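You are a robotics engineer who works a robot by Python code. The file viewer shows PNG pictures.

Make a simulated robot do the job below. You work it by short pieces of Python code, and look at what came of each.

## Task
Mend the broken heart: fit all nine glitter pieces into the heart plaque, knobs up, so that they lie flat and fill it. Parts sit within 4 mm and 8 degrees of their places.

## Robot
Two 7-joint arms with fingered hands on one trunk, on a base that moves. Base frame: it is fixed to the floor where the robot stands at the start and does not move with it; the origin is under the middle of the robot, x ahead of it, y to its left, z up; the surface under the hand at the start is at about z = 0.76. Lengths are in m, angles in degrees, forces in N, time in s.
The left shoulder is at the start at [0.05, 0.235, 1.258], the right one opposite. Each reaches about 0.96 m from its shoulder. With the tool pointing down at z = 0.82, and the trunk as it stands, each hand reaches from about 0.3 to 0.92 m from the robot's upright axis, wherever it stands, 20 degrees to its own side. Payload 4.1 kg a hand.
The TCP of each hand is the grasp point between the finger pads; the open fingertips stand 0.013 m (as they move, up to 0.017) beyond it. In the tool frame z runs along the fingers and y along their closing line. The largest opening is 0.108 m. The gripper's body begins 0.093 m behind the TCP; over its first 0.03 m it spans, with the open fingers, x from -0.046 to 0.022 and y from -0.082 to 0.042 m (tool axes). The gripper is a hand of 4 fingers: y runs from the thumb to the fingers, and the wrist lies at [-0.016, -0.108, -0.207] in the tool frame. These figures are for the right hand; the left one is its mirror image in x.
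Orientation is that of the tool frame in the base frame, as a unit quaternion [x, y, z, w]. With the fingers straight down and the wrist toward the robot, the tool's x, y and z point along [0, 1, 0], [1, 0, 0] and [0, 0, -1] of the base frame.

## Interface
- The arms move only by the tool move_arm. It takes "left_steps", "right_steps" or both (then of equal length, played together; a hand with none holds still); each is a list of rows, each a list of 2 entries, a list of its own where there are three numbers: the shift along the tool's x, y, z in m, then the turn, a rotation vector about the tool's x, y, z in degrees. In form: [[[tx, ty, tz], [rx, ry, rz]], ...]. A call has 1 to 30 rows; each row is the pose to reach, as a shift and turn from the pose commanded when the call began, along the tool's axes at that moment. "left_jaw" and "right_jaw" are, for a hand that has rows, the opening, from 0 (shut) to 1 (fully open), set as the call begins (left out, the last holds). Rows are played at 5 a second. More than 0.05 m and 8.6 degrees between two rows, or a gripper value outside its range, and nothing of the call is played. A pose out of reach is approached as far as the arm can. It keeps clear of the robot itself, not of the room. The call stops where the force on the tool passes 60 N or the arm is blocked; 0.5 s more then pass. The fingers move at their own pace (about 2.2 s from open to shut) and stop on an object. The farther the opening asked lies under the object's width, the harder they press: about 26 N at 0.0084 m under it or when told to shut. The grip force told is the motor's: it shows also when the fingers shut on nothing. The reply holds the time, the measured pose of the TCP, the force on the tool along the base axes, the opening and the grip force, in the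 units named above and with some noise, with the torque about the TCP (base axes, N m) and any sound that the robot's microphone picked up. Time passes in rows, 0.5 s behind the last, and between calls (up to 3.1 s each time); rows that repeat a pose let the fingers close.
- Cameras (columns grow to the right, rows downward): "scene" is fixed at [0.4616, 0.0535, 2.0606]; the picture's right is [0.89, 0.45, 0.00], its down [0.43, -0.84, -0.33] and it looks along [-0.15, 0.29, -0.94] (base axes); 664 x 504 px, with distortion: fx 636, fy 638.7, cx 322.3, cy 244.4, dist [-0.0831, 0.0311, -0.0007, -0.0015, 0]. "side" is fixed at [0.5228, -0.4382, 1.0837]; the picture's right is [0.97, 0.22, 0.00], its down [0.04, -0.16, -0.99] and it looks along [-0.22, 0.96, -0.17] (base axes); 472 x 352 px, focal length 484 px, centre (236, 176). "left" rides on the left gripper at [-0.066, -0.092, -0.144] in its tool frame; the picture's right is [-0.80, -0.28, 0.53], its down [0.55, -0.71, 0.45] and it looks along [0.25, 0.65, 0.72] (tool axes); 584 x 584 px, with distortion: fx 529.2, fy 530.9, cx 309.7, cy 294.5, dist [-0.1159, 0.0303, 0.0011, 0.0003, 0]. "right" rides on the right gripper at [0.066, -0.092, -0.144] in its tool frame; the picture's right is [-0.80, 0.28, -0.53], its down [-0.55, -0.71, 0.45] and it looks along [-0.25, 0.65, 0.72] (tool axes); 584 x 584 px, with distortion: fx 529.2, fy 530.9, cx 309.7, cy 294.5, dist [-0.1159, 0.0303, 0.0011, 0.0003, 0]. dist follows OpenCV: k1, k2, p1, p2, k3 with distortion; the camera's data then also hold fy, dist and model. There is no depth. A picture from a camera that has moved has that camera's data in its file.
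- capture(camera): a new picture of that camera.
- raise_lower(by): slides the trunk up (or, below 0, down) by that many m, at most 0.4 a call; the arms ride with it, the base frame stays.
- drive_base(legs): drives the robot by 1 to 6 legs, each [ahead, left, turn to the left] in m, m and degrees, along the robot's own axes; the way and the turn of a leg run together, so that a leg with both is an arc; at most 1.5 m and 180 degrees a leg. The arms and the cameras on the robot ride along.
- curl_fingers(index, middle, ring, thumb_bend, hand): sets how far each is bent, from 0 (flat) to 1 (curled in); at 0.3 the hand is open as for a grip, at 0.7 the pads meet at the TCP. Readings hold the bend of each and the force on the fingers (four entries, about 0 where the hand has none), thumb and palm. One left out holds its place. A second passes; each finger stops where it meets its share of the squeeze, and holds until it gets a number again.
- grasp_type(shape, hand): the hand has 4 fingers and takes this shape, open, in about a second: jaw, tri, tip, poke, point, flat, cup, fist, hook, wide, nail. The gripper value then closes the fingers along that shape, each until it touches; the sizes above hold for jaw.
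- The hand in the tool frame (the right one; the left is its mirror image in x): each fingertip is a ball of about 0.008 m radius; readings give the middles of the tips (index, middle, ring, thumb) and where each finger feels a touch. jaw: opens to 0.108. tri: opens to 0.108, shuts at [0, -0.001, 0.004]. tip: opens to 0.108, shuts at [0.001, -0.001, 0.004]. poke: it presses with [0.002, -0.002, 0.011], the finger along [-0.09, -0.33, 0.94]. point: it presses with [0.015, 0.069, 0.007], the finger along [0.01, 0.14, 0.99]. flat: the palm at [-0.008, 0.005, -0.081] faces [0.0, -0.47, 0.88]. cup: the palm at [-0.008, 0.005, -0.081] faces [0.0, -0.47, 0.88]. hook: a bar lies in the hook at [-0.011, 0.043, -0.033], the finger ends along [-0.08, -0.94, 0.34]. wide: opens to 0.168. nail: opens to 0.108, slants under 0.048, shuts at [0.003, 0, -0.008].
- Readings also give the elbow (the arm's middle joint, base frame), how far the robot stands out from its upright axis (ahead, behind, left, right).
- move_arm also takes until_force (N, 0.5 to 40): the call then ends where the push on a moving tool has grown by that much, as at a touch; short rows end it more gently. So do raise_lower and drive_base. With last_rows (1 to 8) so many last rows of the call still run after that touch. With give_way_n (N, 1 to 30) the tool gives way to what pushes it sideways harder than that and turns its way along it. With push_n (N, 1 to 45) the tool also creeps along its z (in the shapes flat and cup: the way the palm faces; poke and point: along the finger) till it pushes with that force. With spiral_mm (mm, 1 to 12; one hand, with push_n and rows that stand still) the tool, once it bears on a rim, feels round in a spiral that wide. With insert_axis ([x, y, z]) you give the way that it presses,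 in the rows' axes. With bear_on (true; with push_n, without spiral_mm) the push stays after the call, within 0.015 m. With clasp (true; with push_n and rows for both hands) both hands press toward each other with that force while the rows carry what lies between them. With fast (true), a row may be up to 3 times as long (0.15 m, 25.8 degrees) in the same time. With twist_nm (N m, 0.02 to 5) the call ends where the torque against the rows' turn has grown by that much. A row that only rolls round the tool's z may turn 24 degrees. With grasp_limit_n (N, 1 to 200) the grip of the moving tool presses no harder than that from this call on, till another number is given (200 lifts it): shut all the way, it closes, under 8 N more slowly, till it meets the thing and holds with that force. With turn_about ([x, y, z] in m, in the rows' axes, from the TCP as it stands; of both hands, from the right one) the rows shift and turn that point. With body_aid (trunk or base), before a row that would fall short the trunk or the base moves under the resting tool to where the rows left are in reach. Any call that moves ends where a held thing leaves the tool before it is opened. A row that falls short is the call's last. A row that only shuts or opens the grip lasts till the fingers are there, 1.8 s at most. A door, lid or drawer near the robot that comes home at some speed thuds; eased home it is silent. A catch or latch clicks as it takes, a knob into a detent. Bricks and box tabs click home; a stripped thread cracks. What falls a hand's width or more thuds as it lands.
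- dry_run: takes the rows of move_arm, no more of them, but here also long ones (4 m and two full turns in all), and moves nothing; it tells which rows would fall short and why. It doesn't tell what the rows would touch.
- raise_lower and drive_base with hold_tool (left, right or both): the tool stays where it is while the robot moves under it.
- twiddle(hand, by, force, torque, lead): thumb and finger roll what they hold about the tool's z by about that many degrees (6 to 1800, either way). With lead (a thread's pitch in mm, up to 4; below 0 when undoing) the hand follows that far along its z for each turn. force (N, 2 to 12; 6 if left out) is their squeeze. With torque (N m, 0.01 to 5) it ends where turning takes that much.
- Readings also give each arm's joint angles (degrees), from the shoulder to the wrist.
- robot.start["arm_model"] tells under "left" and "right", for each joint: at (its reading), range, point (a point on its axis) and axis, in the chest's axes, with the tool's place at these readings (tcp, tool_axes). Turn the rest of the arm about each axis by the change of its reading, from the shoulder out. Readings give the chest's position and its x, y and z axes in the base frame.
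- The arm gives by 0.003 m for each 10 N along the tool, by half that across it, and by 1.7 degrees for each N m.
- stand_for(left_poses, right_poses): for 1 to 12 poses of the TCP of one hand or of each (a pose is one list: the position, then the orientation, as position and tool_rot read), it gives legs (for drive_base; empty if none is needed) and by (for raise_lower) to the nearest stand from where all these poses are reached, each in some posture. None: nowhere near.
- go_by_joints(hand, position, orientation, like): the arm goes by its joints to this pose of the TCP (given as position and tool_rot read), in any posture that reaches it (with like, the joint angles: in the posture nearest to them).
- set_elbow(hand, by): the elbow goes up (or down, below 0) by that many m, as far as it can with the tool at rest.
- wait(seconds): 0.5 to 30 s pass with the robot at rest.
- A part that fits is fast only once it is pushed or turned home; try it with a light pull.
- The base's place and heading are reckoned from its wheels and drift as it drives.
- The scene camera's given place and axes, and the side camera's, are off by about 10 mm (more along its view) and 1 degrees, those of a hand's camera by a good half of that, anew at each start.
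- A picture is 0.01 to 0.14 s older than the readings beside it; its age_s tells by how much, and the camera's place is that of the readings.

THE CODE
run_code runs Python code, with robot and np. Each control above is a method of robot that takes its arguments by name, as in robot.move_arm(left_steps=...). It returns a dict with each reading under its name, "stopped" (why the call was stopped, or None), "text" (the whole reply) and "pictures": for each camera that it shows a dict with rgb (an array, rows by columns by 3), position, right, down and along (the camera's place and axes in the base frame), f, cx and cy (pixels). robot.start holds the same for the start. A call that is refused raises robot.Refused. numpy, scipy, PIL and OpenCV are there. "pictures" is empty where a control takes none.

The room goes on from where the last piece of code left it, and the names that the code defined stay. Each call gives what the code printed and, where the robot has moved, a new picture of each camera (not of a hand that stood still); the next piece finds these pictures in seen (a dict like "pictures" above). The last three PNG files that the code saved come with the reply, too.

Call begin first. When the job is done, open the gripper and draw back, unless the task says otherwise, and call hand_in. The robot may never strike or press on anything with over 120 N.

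Request:
begin()

```text
The code runs in /workdir/runs/start0.
t: 0.0
left_position: [0.3986, 0.435, 0.997]
left_tool_rot: [0.707, 0.707, -0.001, 0.0]
left_force: [-0.4, 0.0, -0.7]
left_ft_torque: [-0.02, 0.03, -0.03]
left_opening: 0.1076
left_gripper_force: 0.0
left_shape: jaw
left_bend: [0.3, 0.3, 0.3, 0.3]
left_finger forces: [0.0, 0.0, 0.1, 0.0, 0.0, 0.0]
left_fingertips: [[-0.0093, 0.0606, 0.004], [0.0095, 0.0624, 0.0049], [0.0276, 0.062, 0.0], [0.0074, -0.0608, 0.0021]]
left_joint angles: [-66.5, 96.5, 35.0, 144.3, 33.9, -42.1, 69.9]
left_elbow: [0.0093, 0.6096, 1.3282]
right_position: [0.5536, 0.0808, 1.1018]
right_tool_rot: [0.707, 0.707, -0.001, 0.0]
right_force: [-0.8, 1.0, -0.2]
right_ft_torque: [-0.01, -0.03, -0.01]
right_opening: 0.1076
right_gripper_force: 0.0
right_shape: jaw
right_bend: [0.3, 0.3, 0.3, 0.3]
right_finger forces: [0.0, 0.1, 0.1, 0.1, 0.0, 0.0]
right_fingertips: [[0.0097, 0.0615, 0.0036], [-0.0102, 0.0616, 0.0039], [-0.0287, 0.0621, -0.0001], [-0.0065, -0.061, 0.0014]]
right_joint angles: [91.9, 28.4, -65.4, 101.1, -120.8, 96.5, -92.8]
right_elbow: [0.4707, -0.2694, 1.3073]
trunk travel left (down, up): [-0.753, 0.187]
robot x, y, heading: [0.001, 0.0005, -0.1]
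stands out: [0.636, 0.289, 0.69, 0.328]
chest position: [0.004, 0.0031, 1.2458]
chest axes: [[1.0, 0.0, -0.003], [0.0, 1.0, -0.0021], [0.003, 0.0021, 1.0]]
at 0 s; pictures: scene, right, left, side
```

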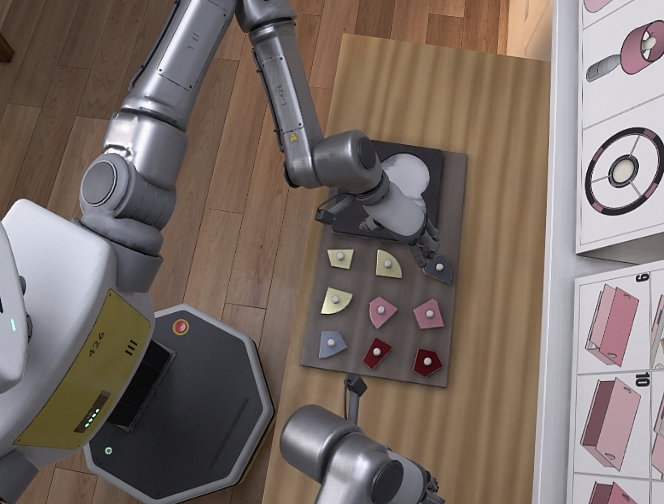

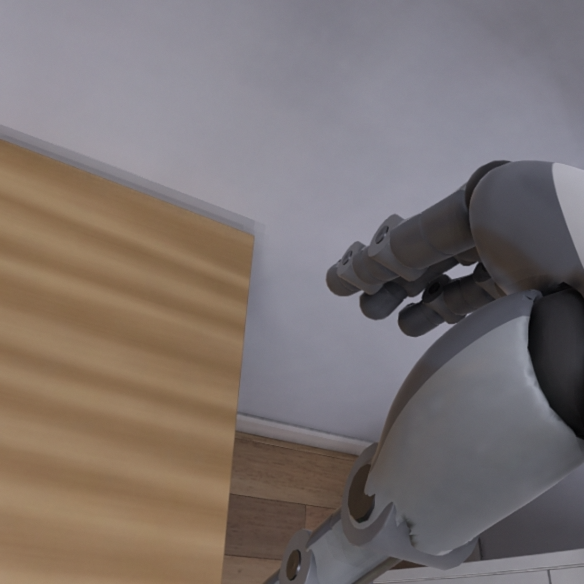

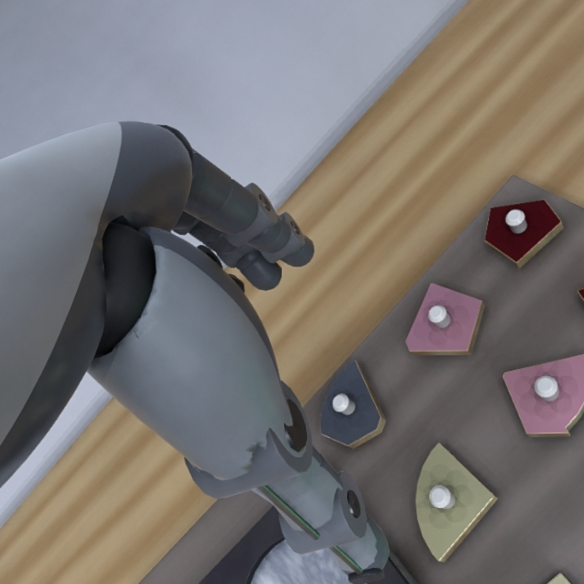

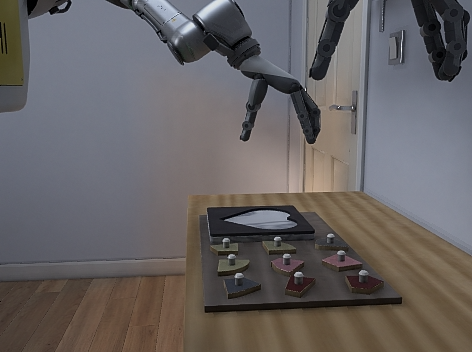

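```python
import cv2, json, os, time
from PIL import Image
print(robot.start.keys())
for k,v in robot.start['pictures'].items():
    print(k,{a:(b if a!='rgb' else b.shape) for a,b in v.items()})
print(robot.start['arm_model'])
print([m for m in dir(robot) if not m.startswith('_')])
def save(name,img,scale=1,box=None):
    if box is not None: img=img[box[1]:box[3],box[0]:box[2]]
    if scale!=1: img=cv2.resize(img,None,fx=scale,fy=scale,interpolation=cv2.INTER_CUBIC)
    Image.fromarray(img).save(name)
P=robot.start['pictures']
save('a.png',P['scene']['rgb'],4,(280,120,490,400))
save('b.png',P['side']['rgb'],4,(180,180,420,330))
print(os.getcwd(),os.listdir('.'))
```

```text
dict_keys(['stopped', 'text', 't', 'left_position', 'left_tool_rot', 'left_force', 'left_ft_torque', 'left_opening', 'left_gripper_force', 'left_shape', 'left_bend', 'left_finger forces', 'left_fingertips', 'left_joint angles', 'left_elbow', 'right_position', 'right_tool_rot', 'right_force', 'right_ft_torque', 'right_opening', 'right_gripper_force', 'right_shape', 'right_bend', 'right_finger forces', 'right_fingertips', 'right_joint angles', 'right_elbow', 'trunk travel left (down, up)', 'robot x, y, heading', 'stands out', 'chest position', 'chest axes', 'pictures', 'arm_model'])
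scene {'position': array([0.4616, 0.0535, 2.0606]), 'right': array([0.8917, 0.4525, 0.    ]), 'down': array([ 0.4274, -0.8423, -0.3285]), 'along': array([-0.1486,  0.2929, -0.9445]), 'f': 636.0, 'cx': 322.3, 'cy': 244.4, 'fy': 638.7, 'dist': array([-0.0831,  0.0311, -0.0007, -0.0015,  0.    ]), 'model': 'radial', 'age_s': 0.136, 'rgb': (504, 664, 3)}
right {'position': array([0.4617, 0.1461, 1.2457]), 'right': array([ 0.2828, -0.7972,  0.5334]), 'down': array([-0.7054, -0.5497, -0.4474]), 'along': array([ 0.6499, -0.2497, -0.7178]), 'f': 529.2, 'cx': 309.7, 'cy': 294.5, 'fy': 530.9, 'dist': array([-0.1159,  0.0303,  0.0011,  0.0003,  0.    ]), 'model': 'radial', 'age_s': 0.106, 'rgb': (584, 584, 3)}
left {'position': array([0.3064, 0.3706, 1.1422]), 'right': array([-0.2825, -0.7989, -0.5309]), 'down': array([-0.7064,  0.5477, -0.4484]), 'along': array([ 0.649 ,  0.2482, -0.7191]), 'f': 529.2, 'cx': 309.7, 'cy': 294.5, 'fy': 530.9, 'dist': array([-0.1159,  0.0303,  0.0011,  0.0003,  0.    ]), 'model': 'radial', 'age_s': 0.109, 'rgb': (584, 584, 3)}
side {'position': array([ 0.5228, -0.4382,  1.0837]), 'right': array([0.9749, 0.2226, 0.    ]), 'down': array([ 0.0372, -0.1627, -0.986 ]), 'along': array([-0.2195,  0.9612, -0.1669]), 'f': 483.6, 'cx': 236.0, 'cy': 176.0, 'age_s': 0.127, 'rgb': (352, 472, 3)}
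{'left': {'at': [-66.55, 96.46, 35.05, 144.27, 33.9, -42.09, 69.91], 'range': [[-66.0, 170.0], [-23.0, 147.0], [-147.0, 147.0], [2.0, 144.0], [-164.0, 164.0], [-115.0, 115.0], [-172.0, 172.0]], 'point': [[0.0663, 0.1631, 0.0008], [0.0463, 0.2328, 0.0134], [0.0266, 0.3431, 0.0388], [0.0073, 0.6085, 0.0833], [0.0926, 0.5665, 0.0275], [0.2833, 0.4477, -0.037], [0.3166, 0.4479, -0.0808]], 'axis': [[0.0009, -0.9547, -0.2975], [0.4005, 0.2729, -0.8747], [0.1715, -0.9601, -0.221], [-0.5069, 0.1064, -0.8554], [-0.6326, 0.6282, 0.453], [-0.7473, -0.3416, -0.5699], [-0.6057, -0.0023, 0.7957]], 'slides': [False, False, False, False, False, False, False], 'tcp': [0.3926, 0.4321, -0.2435], 'tool_axes': [[0.0002, 1.0, 0.003], [1.0, -0.0002, 0.0049], [0.0049, 0.003, -1.0]]}, 'right': {'at': [91.91, 28.37, -65.38, 101.11, -120.79, 96.49, -92.76], 'range': [[-66.0, 170.0], [-23.0, 147.0], [-147.0, 147.0], [2.0, 144.0], [-164.0, 164.0], [-115.0, 115.0], [-172.0, 172.0]], 'point': [[0.0663, -0.1682, 0.0002], [0.088, -0.2352, 0.0215], [0.2006, -0.2554, 0.032], [0.4684, -0.2717, 0.0609], [0.4966, -0.1664, 0.0775], [0.438, 0.0596, 0.0655], [0.4713, 0.0597, 0.0217]], 'axis': [[-0.0009, -0.9559, 0.2936], [0.0362, -0.2934, -0.9553], [0.9802, -0.1757, 0.0911], [-0.114, -0.1248, 0.9856], [-0.03, 0.9921, 0.1221], [-0.7947, 0.0504, -0.6049], [0.6058, 0.0024, -0.7956]], 'slides': [False, False, False, False, False, False, False], 'tcp': [0.5473, 0.0764, -0.1409], 'tool_axes': [[0.0004, 1.0, 0.0033], [1.0, -0.0004, 0.005], [0.005, 0.0033, -1.0]]}}
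['Refused', 'start']
/workdir/runs/start0 ['now.json', '.link', '.new', 'a.png', '.mark', '.shown', 'printed.txt', 'pics', 'b.png']
at 0 s; pictures: a.png, b.png
```

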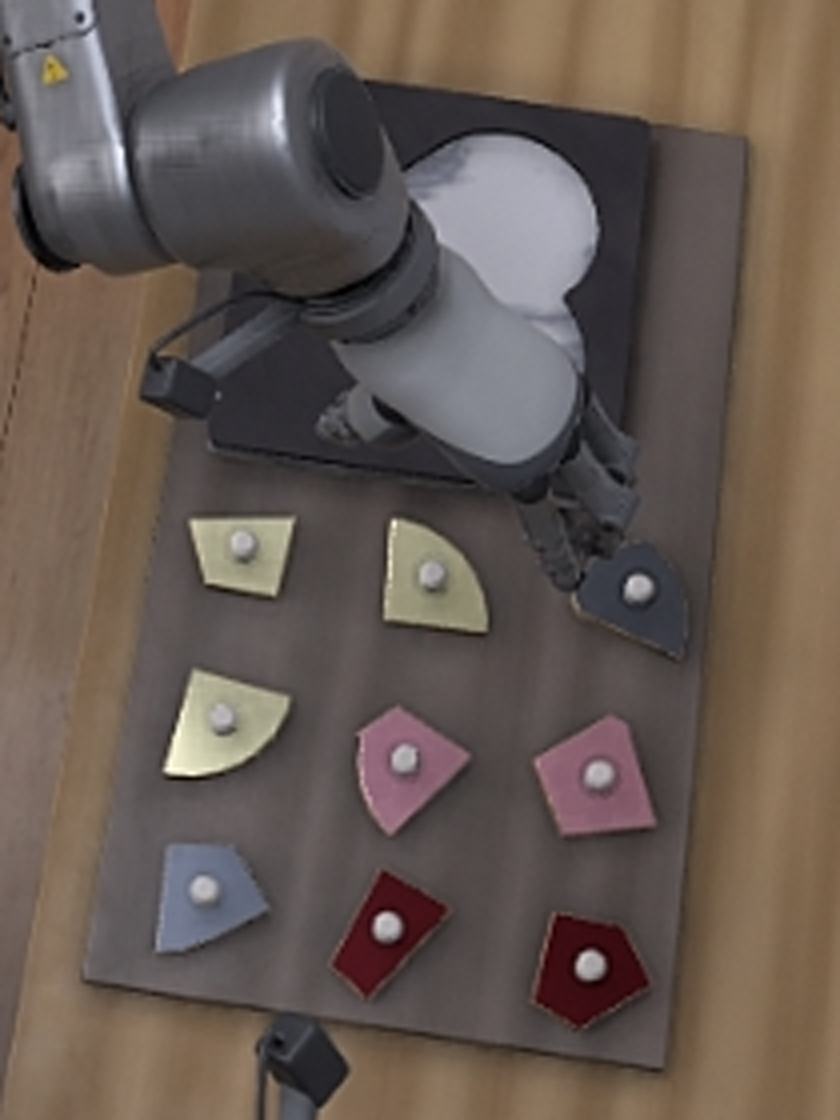

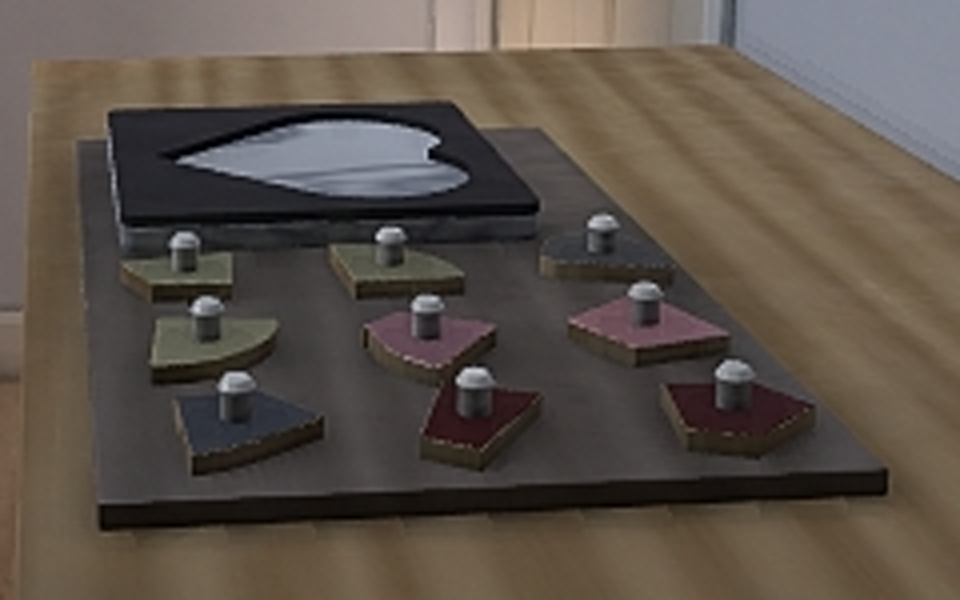

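```python
from scipy.spatial.transform import Rotation as Rot
import pickle
def KD(c):
    K=np.array([[c['f'],0,c['cx']],[0,c.get('fy',c['f']),c['cy']],[0,0,1.]])
    D=np.array(c.get('dist',np.zeros(5)),float)
    return K,D
def camR(c):
    R=np.stack([c['right'],c['down'],c['along']],1)
    U,_,Vt=np.linalg.svd(R); return U@Vt
def proj(c,X):
    X=np.asarray(X,float); sh=X.shape[:-1]
    Y=(X.reshape(-1,3)-c['position'])@camR(c)
    K,D=KD(c)
    x=Y[:,0]/Y[:,2]; y=Y[:,1]/Y[:,2]; r2=x*x+y*y
    k=1+D[0]*r2+D[1]*r2**2+D[4]*r2**3
    xd=x*k+2*D[2]*x*y+D[3]*(r2+2*x*x); yd=y*k+D[2]*(r2+2*y*y)+2*D[3]*x*y
    uv=np.stack([K[0,0]*xd+K[0,2],K[1,1]*yd+K[1,2]],1)
    uv[(Y[:,2]<=0.01)|(r2>2)]=-1e4
    return uv.reshape(sh+(2,))
def ray(c,uv):
    K,D=KD(c)
    uv=np.asarray(uv,float).reshape(-1,1,2)
    n=cv2.undistortPointsIter(uv,K,D,None,None,(cv2.TERM_CRITERIA_COUNT|cv2.TERM_CRITERIA_EPS,50,1e-10)).reshape(-1,2)
    d=np.c_[n,np.ones(len(n))]@camR(c).T
    return d/np.linalg.norm(d,axis=1,keepdims=True)
def unproj(c,uv,z):
    d=ray(c,uv); t=(z-c['position'][2])/d[:,2]
    return c['position']+d*t[:,None]
def tri(obs):
    A=np.zeros((3,3));b=np.zeros(3)
    for c,uv in obs:
        d=ray(c,uv)[0]; M=np.eye(3)-np.outer(d,d); A+=M; b+=M@c['position']
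    return np.linalg.solve(A,b)
S0=P['scene']; SD0=P['side']; L0=P['left']
def s4(p,o): return (np.array(p)+0.5)/4-0.5+o
ks=[(244,545),(432,575),(638,588),(222,718),(404,760),(599,774),(204,890),(387,927),(590,965)]
kd=[(185,238),(390,233),(602,221),(207,303),(428,302),(645,289),(237,380),(475,375),(735,368)]
kl=[None,(441,495),(342,403),None,(546,386),(438,314),None,None,(515,217)]
for a,b,c in zip(ks,kd,kl):
    o=[(S0,s4(a,(280,120))),(SD0,s4(b,(180,180)))]
    print(tri(o).round(4), None if c is None else tri([o[1],(L0,c)]).round(4))
print(unproj(S0,[s4(p,(280,120)) for p in [(84,980),(665,1068),(748,138)]],0.77))
print(unproj(S0,[(345,34),(552,62),(530,500),(263,500)],0.76))
print(unproj(S0,[s4(p,(280,120)) for p in [(207,445),(650,120),(565,295)]],0.79))
```

```text
[0.3064 0.4363 0.8074] None
[0.4011 0.466  0.8076] [0.4023 0.4525 0.8124]
[0.5002 0.5079 0.8081] [0.4981 0.4931 0.8118]
[0.3376 0.3493 0.8061] None
[0.4304 0.3717 0.8063] [0.431  0.3636 0.8096]
[0.5222 0.4097 0.8067] [0.5203 0.399  0.8096]
[0.369  0.2672 0.8045] None
[0.4589 0.2919 0.8051] None
[0.5578 0.32   0.806 ] [0.5562 0.3127 0.8082]
[[0.33550028 0.20531396 0.77      ]
 [0.61640347 0.29746458 0.77      ]
 [0.45348011 0.79536228 0.77      ]]
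[[ 0.05939151  0.97059452  0.76      ]
 [ 0.54631386  1.13198516  0.76      ]
 [ 0.85296014  0.17321304  0.76      ]
 [ 0.39014625 -0.05705997  0.76      ]]
[[0.26515767 0.48339567 0.79      ]
 [0.40001297 0.76891955 0.79      ]
 [0.40042699 0.64955563 0.79      ]]
at 0 s; pictures: none, as the robot has not moved
```

```python
ST={'r':robot.start}
CMD={}
def meas(h,r=None):
    r=r or ST['r']
    return np.array(r[h+'_position'],float), Rot.from_quat(r[h+'_tool_rot'])
for h in('left','right'): CMD[h]=meas(h)
R0=Rot.from_matrix(np.array([[0,1,0],[1,0,0],[0,0,-1.]]).T)
def down(yaw): return Rot.from_euler('z',yaw,degrees=True)*R0
def yaw_of(R):
    y=R.as_matrix()[:,1]; return np.degrees(np.arctan2(y[1],y[0]))
def rows_to(h,wps,step=0.04,astep=8.0,start=None):
    p0,Rr0=start or CMD[h]; rows=[]; pp,Rp=p0,Rr0
    for p,R in wps:
        p=np.array(p,float); rv=(Rp.inv()*R).as_rotvec()
        n=max(1,int(np.ceil(max(np.linalg.norm(p-pp)/step,np.degrees(np.linalg.norm(rv))/astep))))
        for i in range(1,n+1):
            pi=pp+(p-pp)*i/n; Ri=Rp*Rot.from_rotvec(rv*i/n)
            rows.append([Rr0.inv().apply(pi-p0).tolist(),(Rr0.inv()*Ri).as_rotvec(degrees=True).tolist()])
        pp,Rp=p,R
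    return rows
def dry(h,wps,step=0.3,astep=45):
    r=robot.dry_run(**{h+'_steps':rows_to(h,wps,step,astep)})
    return r['text']
for y in (-90,-45,0,45,90,135):
    print(y,dry('left',[((0.43,0.37,0.9),down(y))]))
print(dry('right',[((0.5,-0.15,1.1),down(0))]))
print(robot.start['left_position'],robot.start['left_tool_rot'])
```

```text
-90 left hand would fall short: row 3 (row 3: joint 1, 5 at its end (1 is at the shoulder); short by 0.021 m and 15.0 degrees; another posture of the arm reaches the last pose; with body_aid the robot looks for a place from which the rows are in reach)
left fingertips at the last pose, as now bent (base frame): [[0.42, 0.309, 0.898], [0.439, 0.308, 0.898], [0.457, 0.308, 0.902], [0.436, 0.431, 0.9]]
-45 left hand would fall short: row 2 (row 2: joint 1 at its end (1 is at the shoulder); short by 0.039 m and 15.0 degrees; another posture of the arm reaches the last pose; with body_aid the robot looks for a place from which the rows are in reach)
left fingertips at the last pose, as now bent (base frame): [[0.466, 0.321, 0.898], [0.48, 0.334, 0.898], [0.492, 0.346, 0.902], [0.391, 0.418, 0.9]]
0 every row is in reach
left fingertips at the last pose, as now bent (base frame): [[0.49, 0.361, 0.898], [0.491, 0.38, 0.898], [0.491, 0.398, 0.902], [0.368, 0.377, 0.9]]
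45 left hand would fall short: row 2 (row 2: joint 1, 2 at its end (1 is at the shoulder); short by 0.016 m and 6.0 degrees; another posture of the arm reaches the last pose; with body_aid the robot looks for a place from which the rows are in reach)
left fingertips at the last pose, as now bent (base frame): [[0.478, 0.407, 0.898], [0.466, 0.421, 0.898], [0.453, 0.434, 0.902], [0.381, 0.332, 0.9]]
90 left hand would fall short: row 1, 2, 3 (row 1: joint 1, 4 at its end (1 is at the shoulder); short by 0.035 m and 27.0 degrees; another posture of the arm reaches the last pose; with body_aid the robot looks for a place from which the rows are in reach)
left fingertips at the last pose, as now bent (base frame): [[0.438, 0.431, 0.898], [0.419, 0.432, 0.898], [0.401, 0.432, 0.902], [0.422, 0.309, 0.9]]
135 left hand would fall short: row 1, 2, 3, 4 (row 1: joint 1, 4 at its end (1 is at the shoulder); short by 0.027 m and 31.0 degrees; another posture of the arm reaches the last pose; with body_aid the robot looks for a place from which the rows are in reach)
left fingertips at the last pose, as now bent (base frame): [[0.392, 0.42, 0.898], [0.378, 0.407, 0.898], [0.365, 0.394, 0.902], [0.467, 0.322, 0.9]]
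every row is in reach
right fingertips at the last pose, as now bent (base frame): [[0.56, -0.142, 1.096], [0.561, -0.161, 1.096], [0.561, -0.179, 1.1], [0.438, -0.158, 1.098]]
[0.3986, 0.435, 0.997] [0.707, 0.707, -0.001, 0.0]
at 0 s; pictures: scene, side
```

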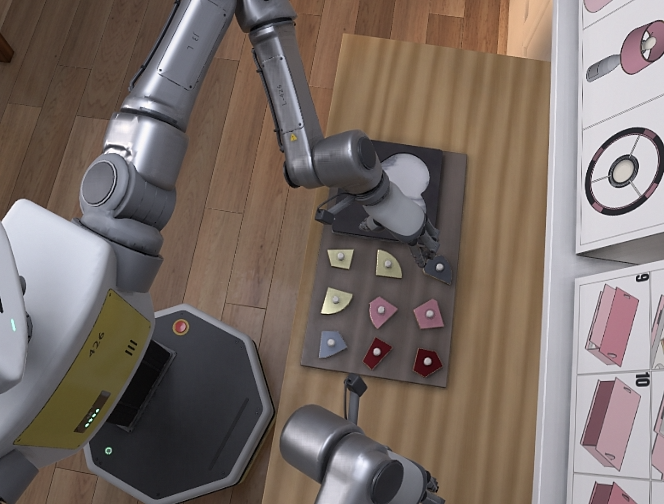

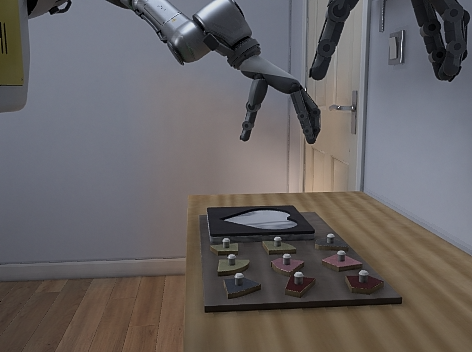

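```python
from scipy.optimize import least_squares
AM=robot.start['arm_model']
def fk(h,q,pts=False):
    m=AM[h]; R=np.eye(3); t=np.zeros(3); out=[]
    for i in range(7):
        a=np.array(m['axis'][i]); a=a/np.linalg.norm(a); p=np.array(m['point'][i])
        out.append(R@p+t)
        Ri=cv2.Rodrigues(a*np.radians(q[i]-m['at'][i]))[0]
        t=t+R@(p-Ri@p); R=R@Ri
    T=np.array(m['tool_axes']).T
    if pts: return R@np.array(m['tcp'])+t,R@T,out
    return R@np.array(m['tcp'])+t,R@T
def ik(h,p,R,q0,chest,head=0,w=0.0005):
    m=AM[h]; rg=np.array(m['range']); C=Rot.from_euler('z',head,degrees=True).as_matrix()
    pc=C.T@(np.array(p)-chest); Rc=C.T@R.as_matrix()
    mid=rg.mean(1); half=(rg[:,1]-rg[:,0])/2
    def f(q):
        a,B=fk(h,q)
        return np.r_[(a-pc)*10,cv2.Rodrigues(B@Rc.T)[0].ravel()*2,w*20*((q-mid)/half)**3]
    s=least_squares(f,np.clip(q0,rg[:,0]+1,rg[:,1]-1),bounds=(rg[:,0],rg[:,1]),x_scale=50,max_nfev=60)
    return s.x,np.linalg.norm(s.fun[:6]),np.min(np.minimum(s.x-rg[:,0],rg[:,1]-s.x))
rng=np.random.default_rng(0)
ch=np.array([0.004,0.003,1.2458])
rg=np.array(AM['left']['range'])
for dz in (0,0.12):
  for p in [(0.43,0.37,0.8),(0.34,0.63,0.8)]:
    sol=[]
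    for k in range(14):
        q,e,mg=ik('left',p,down(0),rng.uniform(rg[:,0],rg[:,1]),ch+[0,0,dz])
        if e<0.01 and not any(np.abs(q-s).max()<15 for s in sol):
            sol.append(q); print(dz,p,q.round(0),round(mg),(fk('left',q,True)[2][3]+ch+[0,0,dz]).round(2))
```

```text
0 (0.43, 0.37, 0.8) [  51.   85. -115.  126.  -17.  -45.  120.] 18 [0.21 0.6  1.24]
0 (0.43, 0.37, 0.8) [  83.   -9.  135.  123.  -25.  -86. -115.] 12 [0.44 0.11 1.16]
0 (0.43, 0.37, 0.8) [ -10.    6.   31.  122. -152.   84.  155.] 12 [0.03 0.3  0.87]
0 (0.43, 0.37, 0.8) [   1.   75.  -29.  122. -148.   50. -126.] 16 [0.1  0.61 1.13]
0 (0.43, 0.37, 0.8) [-16.  41. -14. 130.  15. -67.  33.] 14 [0.   0.48 0.96]
0 (0.43, 0.37, 0.8) [ 18.  83. -74. 128.  -5. -47.  96.] 16 [0.14 0.61 1.18]
0 (0.34, 0.63, 0.8) [-30.  45.  23. 112.  58. -56. -10.] 32 [-0.08  0.51  1.02]
0 (0.34, 0.63, 0.8) [-40.  86. -14.  95. -29.   4. 108.] 26 [-0.02  0.61  1.23]
0 (0.34, 0.63, 0.8) [ -22.   35.   42.   91. -115.   68.  138.] 34 [-0.05  0.47  0.96]
0 (0.34, 0.63, 0.8) [  19.  103.  -78.   94. -131.   -9. -131.] 33 [0.1  0.62 1.31]
0 (0.34, 0.63, 0.8) [  60.   25.  123.   96.  -31. -102. -116.] 13 [0.41 0.37 1.09]
0 (0.34, 0.63, 0.8) [  16.   10.   73.  108.   24. -107.  -59.] 8 [0.19 0.33 0.89]
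0 (0.34, 0.63, 0.8) [-40.  82.  -8.  91. -53.  10. 130.] 26 [-0.03  0.61  1.21]
0.12 (0.43, 0.37, 0.8) [ -9.  53. -40. 110.  -1. -44.  61.] 34 [0.04 0.53 1.12]
0.12 (0.43, 0.37, 0.8) [ -13.    2.   28.  105. -152.   63.  146.] 12 [0.01 0.27 0.99]
0.12 (0.43, 0.37, 0.8) [ 16.  70. -79. 108. -17. -40. 104.] 36 [0.15 0.59 1.22]
0.12 (0.43, 0.37, 0.8) [  -2.   61.  -32.  106. -158.   41. -133.] 6 [0.09 0.57 1.16]
0.12 (0.34, 0.63, 0.8) [ 22.  88. -90.  97. 127.  19. -32.] 37 [0.14 0.62 1.34]
0.12 (0.34, 0.63, 0.8) [ 48.  20. 144.  90. 161.  92.  47.] 3 [0.36 0.35 1.12]
0.12 (0.34, 0.63, 0.8) [-24.  71. -31.  87.   5.  -1.  64.] 42 [-0.01  0.59  1.24]
0.12 (0.34, 0.63, 0.8) [   9.   86.  -70.   78. -132.  -11. -137.] 32 [0.11 0.62 1.32]
0.12 (0.34, 0.63, 0.8) [-20.  29.  25.  96.  52. -57. -30.] 46 [-0.03  0.44  1.05]
0.12 (0.34, 0.63, 0.8) [  7.   8.  65.  93.  30. -86. -61.] 29 [0.13 0.32 1.  ]
at 0 s; pictures: none, as the robot has not moved
```

```python
def yawrange(p,chest,head,q0=[-9,53,-40,110,-1,-44,61],y0=0):
    q,e,mg=ik('left',p,down(y0),q0,chest,head)
    if e>0.02: return None
    out=[]
    for s in(-1,1):
        qq=q.copy(); y=y0
        while abs(y-y0)<180:
            q2,e,mg=ik('left',p,down(y+s*15),qq,chest,head)
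            if e>0.02 or np.abs(q2-qq).max()>50 or mg<3: break
            qq=q2; y+=s*15
        out.append(y)
    return out
t=time.time()
pts=[(0.306,0.436,0.8),(0.37,0.267,0.8),(0.556,0.32,0.8),(0.5,0.5,0.8),(0.27,0.6,0.8),(0.39,0.68,0.8)]
for (bx,by,hd,dz) in [(0,0,0,0.15),(-0.12,0.1,18,0.12),(-0.2,0.15,18,0.08)]:
    print(bx,by,hd,dz,[yawrange(p,np.array([bx,by,1.2458+dz]),hd,y0=hd) for p in pts])
print(time.time()-t)
```

```text
0 0 0 0.15 [[-180, 180], [-75, 135], [-180, 165], [-180, 180], [-180, 180], [-60, 165]]
-0.12 0.1 18 0.12 [[-162, 138], [-162, 108], [-57, 63], [-57, 93], [-162, 198], [-57, 123]]
-0.2 0.15 18 0.08 [[-162, 108], [-132, 123], [-12, 18], [-42, 63], [-162, 198], [-42, 108]]
42.06589889526367
at 0 s; pictures: none, as the robot has not moved
```

```python
LOG=[]
def brief(r,h='left'):
    p,R=meas(h,r)
    tilt=np.degrees(np.arccos(np.clip(-R.as_matrix()[2,2],-1,1)))
    print(f"t={r['t']} {h} p={p.round(4)} yaw={yaw_of(R):.1f} tilt={tilt:.1f} F={r[h+'_force']} open={r[h+'_opening']} gf={r[h+'_gripper_force']} q={np.round(r[h+'_joint angles']).astype(int).tolist()} stop={r['stopped']}")
def upd(r):
    ST['r']=r; LOG.append({k:v for k,v in r.items() if k!='pictures'}); return r
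def resync(h): CMD[h]=meas(h)
def play(h,rows,end,quiet=False,**kw):
    jaw=kw.pop('jaw',None)
    if jaw is not None: kw[h+'_jaw']=float(jaw)
    r=upd(robot.move_arm(**{h+'_steps':rows},**kw))
    if r['stopped'] or 'push_n' in kw or 'give_way_n' in kw: resync(h)
    else: CMD[h]=(np.array(end[0],float),end[1])
    if not quiet or r['stopped']: brief(r,h)
    return r
def move(h,wps,step=0.04,astep=8.0,hold=0,quiet=False,**kw):
    rows=rows_to(h,wps,step,astep); rows+= [rows[-1]]*hold
    assert len(rows)<=30,len(rows)
    r=play(h,rows,wps[-1],quiet,**kw)
    p,R=meas(h); e=np.linalg.norm(p-CMD[h][0]); a=np.degrees((R.inv()*CMD[h][1]).magnitude())
    if e>0.004 or a>1.5:
        print('  !! off by',round(e,4),round(a,1)); print(r['text'][-500:])
    return r
r=upd(robot.raise_lower(by=0.15)); print(r['text']); resync('left'); resync('right')
r=move('right',[((0.48,-0.2,1.22),down(0))])
r=upd(robot.set_elbow(hand='left',by=-0.2)); print(r['text'])
```

```text
t: 2.4
left_position: [0.3985, 0.4378, 1.147]
left_tool_rot: [0.707, 0.707, -0.001, 0.0]
left_force: [0.5, -0.2, -0.3]
left_ft_torque: [0.01, 0.01, -0.01]
left_opening: 0.1076
left_gripper_force: 0.1
left_shape: jaw
left_bend: [0.3, 0.3, 0.3, 0.3]
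left_finger forces: [0.0, 0.0, 0.0, 0.0, 0.0, 0.0]
left_fingertips: [[-0.0093, 0.0606, 0.004], [0.0095, 0.0624, 0.0049], [0.0276, 0.062, 0.0], [0.0074, -0.0608, 0.0021]]
left_joint angles: [-65.5, 96.3, 34.0, 144.3, 33.9, -42.2, 69.8]
left_elbow: [0.0121, 0.611, 1.4787]
right_position: [0.5541, 0.0801, 1.2497]
right_tool_rot: [0.707, 0.707, -0.002, 0.0]
right_force: [0.1, 0.5, -1.1]
right_ft_torque: [0.0, 0.04, -0.01]
right_opening: 0.1076
right_gripper_force: 0.1
right_shape: jaw
right_bend: [0.3, 0.3, 0.3, 0.3]
right_finger forces: [0.0, 0.0, 0.0, 0.0, 0.0, 0.0]
right_fingertips: [[0.0097, 0.0615, 0.0036], [-0.0102, 0.0616, 0.0039], [-0.0287, 0.0621, -0.0001], [-0.0065, -0.061, 0.0014]]
right_joint angles: [91.7, 28.3, -65.4, 101.2, -121.0, 96.5, -92.8]
right_elbow: [0.4731, -0.2709, 1.4547]
trunk travel left (down, up): [-0.903, 0.037]
robot x, y, heading: [0.001, 0.0005, -0.1]
stands out: [0.636, 0.289, 0.69, 0.328]
chest position: [0.0045, 0.0034, 1.3976]
chest axes: [[1.0, 0.0, -0.0032], [0.0, 1.0, -0.0022], [0.0032, 0.0022, 1.0]]
t=4.5 right p=[ 0.4796 -0.2004  1.2219] yaw=0.2 tilt=0.2 F=[-0.3, 0.2, -0.3] open=0.1076 gf=0.1 q=[74, 75, -60, 135, -117, 82, -101] stop=None
t: 5.1
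left_position: [0.3977, 0.4353, 1.1493]
left_tool_rot: [0.707, 0.707, -0.001, 0.0]
left_force: [-0.3, -0.2, 0.1]
left_ft_torque: [0.01, -0.04, -0.02]
left_opening: 0.1076
left_gripper_force: 0.1
left_shape: jaw
left_bend: [0.3, 0.3, 0.3, 0.3]
left_finger forces: [0.0, 0.0, 0.0, 0.0, 0.0, 0.0]
left_fingertips: [[-0.0093, 0.0606, 0.004], [0.0095, 0.0624, 0.0049], [0.0276, 0.062, 0.0], [0.0074, -0.0608, 0.0021]]
left_joint angles: [-65.6, 96.3, 34.2, 144.1, 34.4, -42.1, 69.4]
left_elbow: [0.0115, 0.6119, 1.4776]
left hand out of reach, approached as far as the arm can: row 1
right_position: [0.4792, -0.2006, 1.2217]
right_tool_rot: [0.707, 0.707, 0.001, 0.0]
right_force: [0.4, -0.7, 0.1]
right_ft_torque: [0.0, -0.02, -0.03]
right_opening: 0.1076
right_gripper_force: 0.1
right_shape: jaw
right_bend: [0.3, 0.3, 0.3, 0.3]
right_finger forces: [0.1, 0.1, 0.0, 0.0, 0.0, 0.0]
right_fingertips: [[0.0097, 0.0615, 0.0036], [-0.0102, 0.0616, 0.0039], [-0.0287, 0.0621, -0.0001], [-0.0065, -0.061, 0.0014]]
right_joint angles: [74.5, 74.9, -60.5, 135.4, -116.6, 82.5, -100.7]
right_elbow: [0.3164, -0.5418, 1.4581]
trunk travel left (down, up): [-0.903, 0.037]
robot x, y, heading: [0.001, 0.0005, -0.1]
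stands out: [0.561, 0.289, 0.688, 0.611]
chest position: [0.0017, 0.0019, 1.3962]
chest axes: [[1.0, -0.0001, -0.002], [0.0001, 1.0, -0.0004], [0.002, 0.0004, 1.0]]
at 5 s; pictures: scene, right, left, side
```

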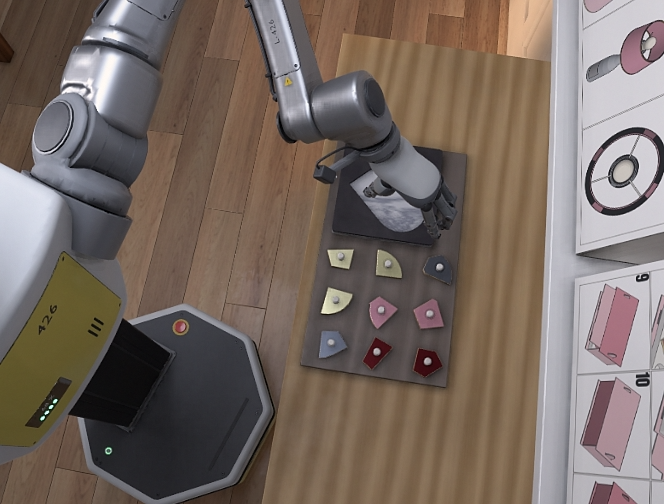

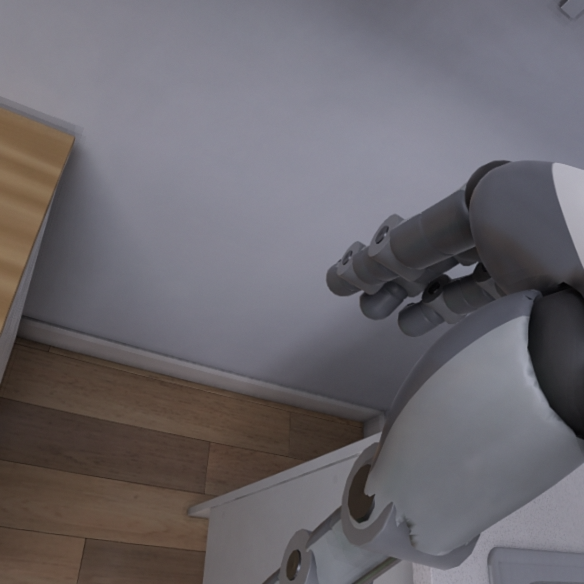

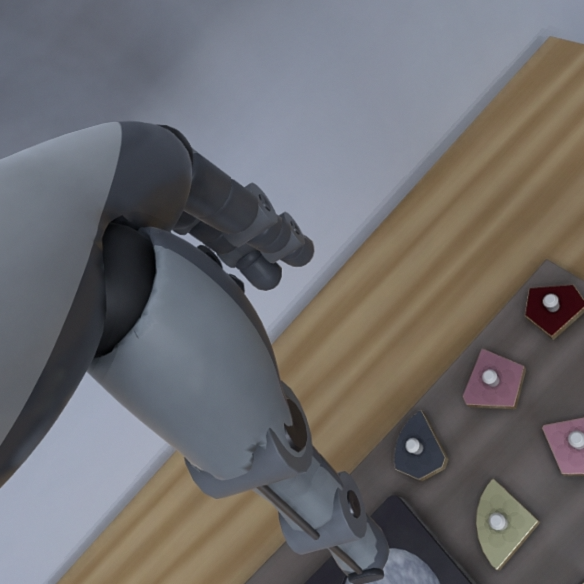

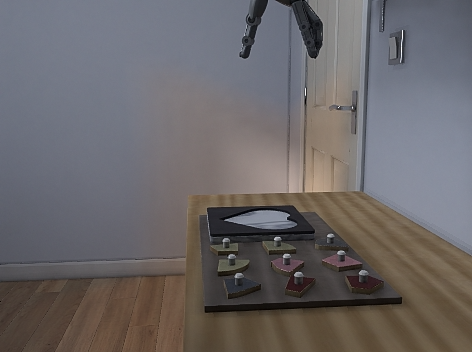

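```python
def chest(): return np.array(ST['r']['chest position'])
def gbj(h,p,R,like=None):
    kw={} if like is None else {'like':[float(x) for x in like]}
    r=upd(robot.go_by_joints(hand=h,position=[float(x) for x in p],orientation=R.as_quat().tolist(),**kw))
    CMD[h]=(np.array(p,float),R) if not r['stopped'] else meas(h)
    brief(r,h); return r
p=(0.42,0.48,1.02)
q,e,mg=ik('left',p,down(0),[-9,53,-40,110,-1,-44,61],chest()); print(q.round(),e,mg)
r=gbj('left',p,down(0),q); print(r['text'])
```

```text
[-26.  75.  -8. 129.  31. -45.  49.] 2.7041589369684794e-05 14.540292900877631
t=7.7 left p=[0.4196 0.4802 1.0198] yaw=0.2 tilt=0.3 F=[-1.7, -0.7, 0.6] open=0.1076 gf=0.1 q=[-27, 75, -7, 130, 31, -46, 49] stop=None
t: 7.7
left_position: [0.4196, 0.4802, 1.0198]
left_tool_rot: [0.706, 0.708, -0.001, 0.002]
left_force: [-1.7, -0.7, 0.6]
left_ft_torque: [0.01, 0.02, -0.05]
left_opening: 0.1076
left_gripper_force: 0.1
left_shape: jaw
left_bend: [0.3, 0.3, 0.3, 0.3]
left_finger forces: [0.0, 0.0, 0.1, 0.0, 0.1, 0.1]
left_fingertips: [[-0.0093, 0.0606, 0.004], [0.0095, 0.0624, 0.0049], [0.0276, 0.062, 0.0], [0.0074, -0.0608, 0.0021]]
left_joint angles: [-26.7, 75.1, -6.7, 130.3, 30.6, -45.7, 49.1]
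left_elbow: [-0.0068, 0.6071, 1.3028]
right_position: [0.4797, -0.2001, 1.2216]
right_tool_rot: [0.707, 0.707, 0.001, 0.0]
right_force: [-0.1, -0.3, -0.5]
right_ft_torque: [-0.02, 0.03, 0.01]
right_opening: 0.1076
right_gripper_force: 0.1
right_shape: jaw
right_bend: [0.3, 0.3, 0.3, 0.3]
right_finger forces: [0.1, 0.0, 0.1, 0.0, 0.0, 0.0]
right_fingertips: [[0.0097, 0.0615, 0.0036], [-0.0102, 0.0616, 0.0039], [-0.0287, 0.0621, -0.0001], [-0.0065, -0.061, 0.0014]]
right_joint angles: [74.7, 75.0, -60.7, 135.3, -116.5, 82.4, -100.6]
right_elbow: [0.3136, -0.5434, 1.462]
trunk travel left (down, up): [-0.903, 0.037]
robot x, y, heading: [0.001, 0.0005, -0.1]
stands out: [0.561, 0.289, 0.687, 0.61]
chest position: [0.0022, 0.0023, 1.396]
chest axes: [[1.0, 0.0, -0.0023], [0.0, 1.0, -0.0007], [0.0023, 0.0007, 1.0]]
at 8 s; pictures: scene, left, side
```

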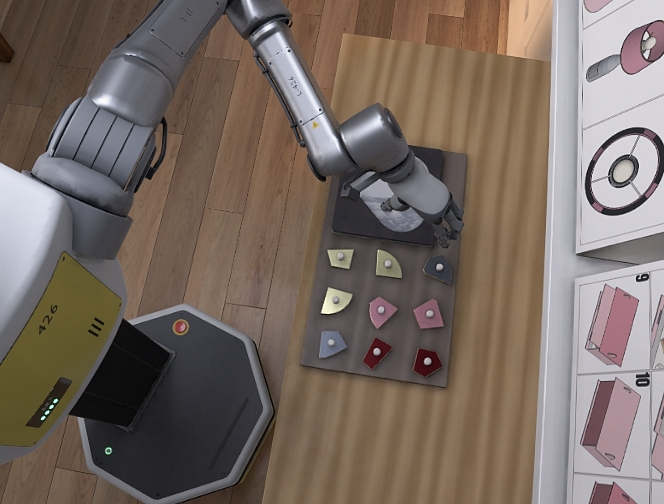

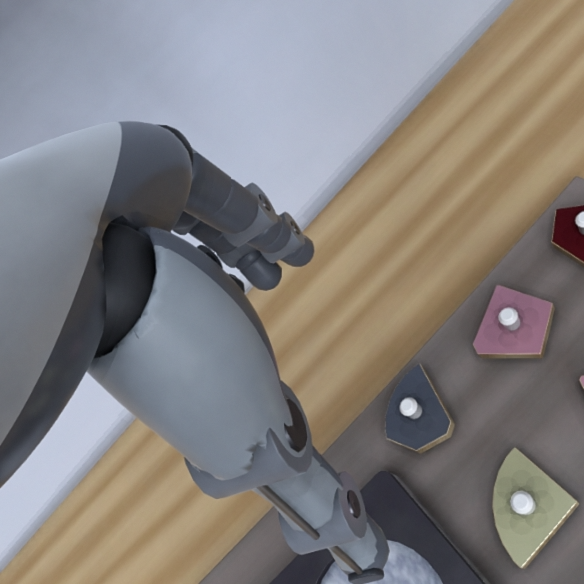

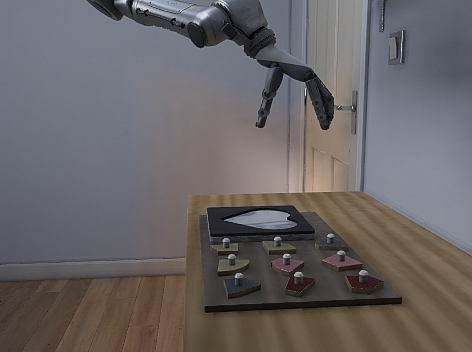

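```python
# nominal camera-in-tool transform
_p,_R=meas('left',robot.start)
TC_p=_R.inv().apply(L0['position']-_p); TC_R=_R.inv().as_matrix()@camR(L0)
print(TC_p,TC_R)
SHOTS=[]
def shot(tag='',cam='left',n=1):
    ims=[];ps=[];rs=[]
    for i in range(n):
        r=robot.capture(camera=cam); c=dict(r['pictures'][cam]); ims.append(c['rgb'].astype(np.float32)); ps.append(c['position']); rs.append(camR(c))
    c['rgb']=np.clip(np.mean(ims,0)+0.5,0,255).astype(np.uint8); c['position']=np.mean(ps,0)
    Rm=Rot.from_matrix(np.array(rs)).mean().as_matrix(); c['right'],c['down'],c['along']=Rm.T
    c['tag']=tag; c['cam']=cam; c['r']={k:v for k,v in r.items() if k!='pictures'}
    SHOTS.append(c); return c
def viewpose(X,D,yaw,px=(430,300),lean=0.0):
    # tool pose such that the ray through px goes down to X; lean: share (0..1) of the way back to the fingers-down pose
    dt=TC_R@(camR(L0).T@ray(L0,px)[0])
    Rb=down(yaw); d0=Rb.apply(dt); ax=np.cross(d0,[0,0,-1.]); ang=np.arcsin(np.linalg.norm(ax))
    R=Rot.from_rotvec(ax/np.linalg.norm(ax)*ang*(1-lean))*Rb
    cp=np.array(X)-D*R.apply(dt)
    return cp-R.apply(TC_p),R
r=upd(robot.grasp_type(shape='fist',hand='left')); print(r['left_fingertips'])
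vp=viewpose((0.345,0.62,0.78),0.36,20); print(vp[0],dry('left',[vp]))
```

```text
[-0.06460522 -0.09240522 -0.14497821] [[-0.79821991  0.54835484  0.24930291]
 [-0.28178773 -0.70572127  0.6500409 ]
 [ 0.53239144  0.44862508  0.71784043]]
[[-0.0077, 0.017, -0.0197], [0.0103, -0.0077, -0.0587], [0.028, -0.0124, -0.0632], [-0.0099, 0.025, -0.0311]]
[0.32072831 0.66668007 0.96403666] every row is in reach
left fingertips at the last pose, as now bent (base frame): [[0.347, 0.669, 0.971], [0.341, 0.689, 1.016], [0.333, 0.705, 1.021], [0.36, 0.672, 0.976]]
at 9 s; pictures: scene, left, side
```

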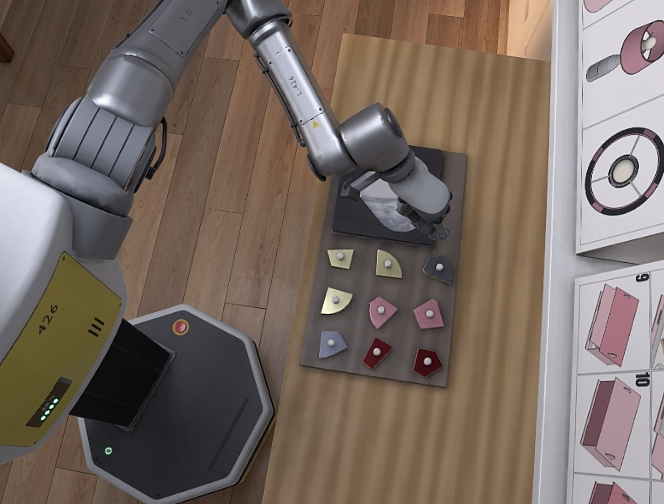

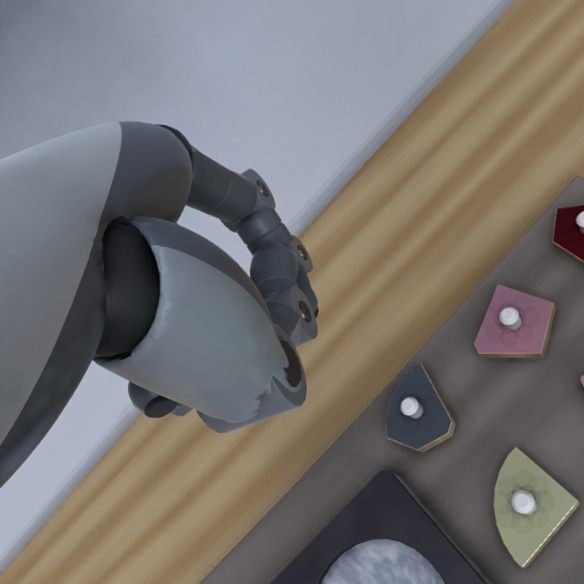

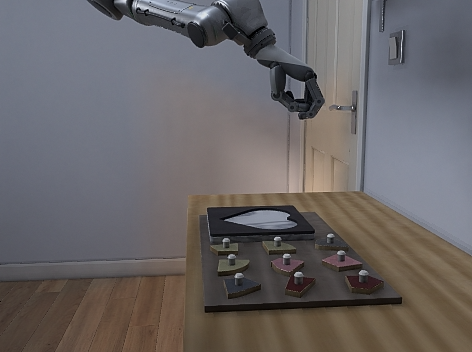

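```python
vp=viewpose((0.345,0.62,0.78),0.38,20,px=(440,320))
r=move('left',[vp],hold=2); c=shot('heart0',n=2); save('a.png',c['rgb'],1.6)
print({k:v for k,v in c['r'].items() if k!='text'}.keys())
vp=viewpose((0.43,0.375,0.78),0.45,10,px=(430,340)); print(dry('left',[vp]))
r=move('left',[vp],hold=2); c=shot('pcs0',n=2); save('b.png',c['rgb'],1.6)
```

```text
t=11.4 left p=[0.3295 0.6703 0.9846] yaw=18.3 tilt=32.4 F=[0.7, 1.0, 0.7] open=0.0 gf=0.0 q=[-22, 91, -12, 98, 90, -52, 22] stop=None
dict_keys(['stopped', 'taken'])
every row is in reach
left fingertips at the last pose, as now bent (base frame): [[0.448, 0.418, 1.061], [0.447, 0.441, 1.108], [0.443, 0.458, 1.112], [0.46, 0.42, 1.069]]
t=13.6 left p=[0.4277 0.4206 1.0499] yaw=7.7 tilt=31.5 F=[-1.1, -1.1, 0.9] open=0.0 gf=0.1 q=[7, 82, -23, 127, 72, -74, 55] stop=None
at 14 s; pictures: scene, left, side, a.png, b.png
```

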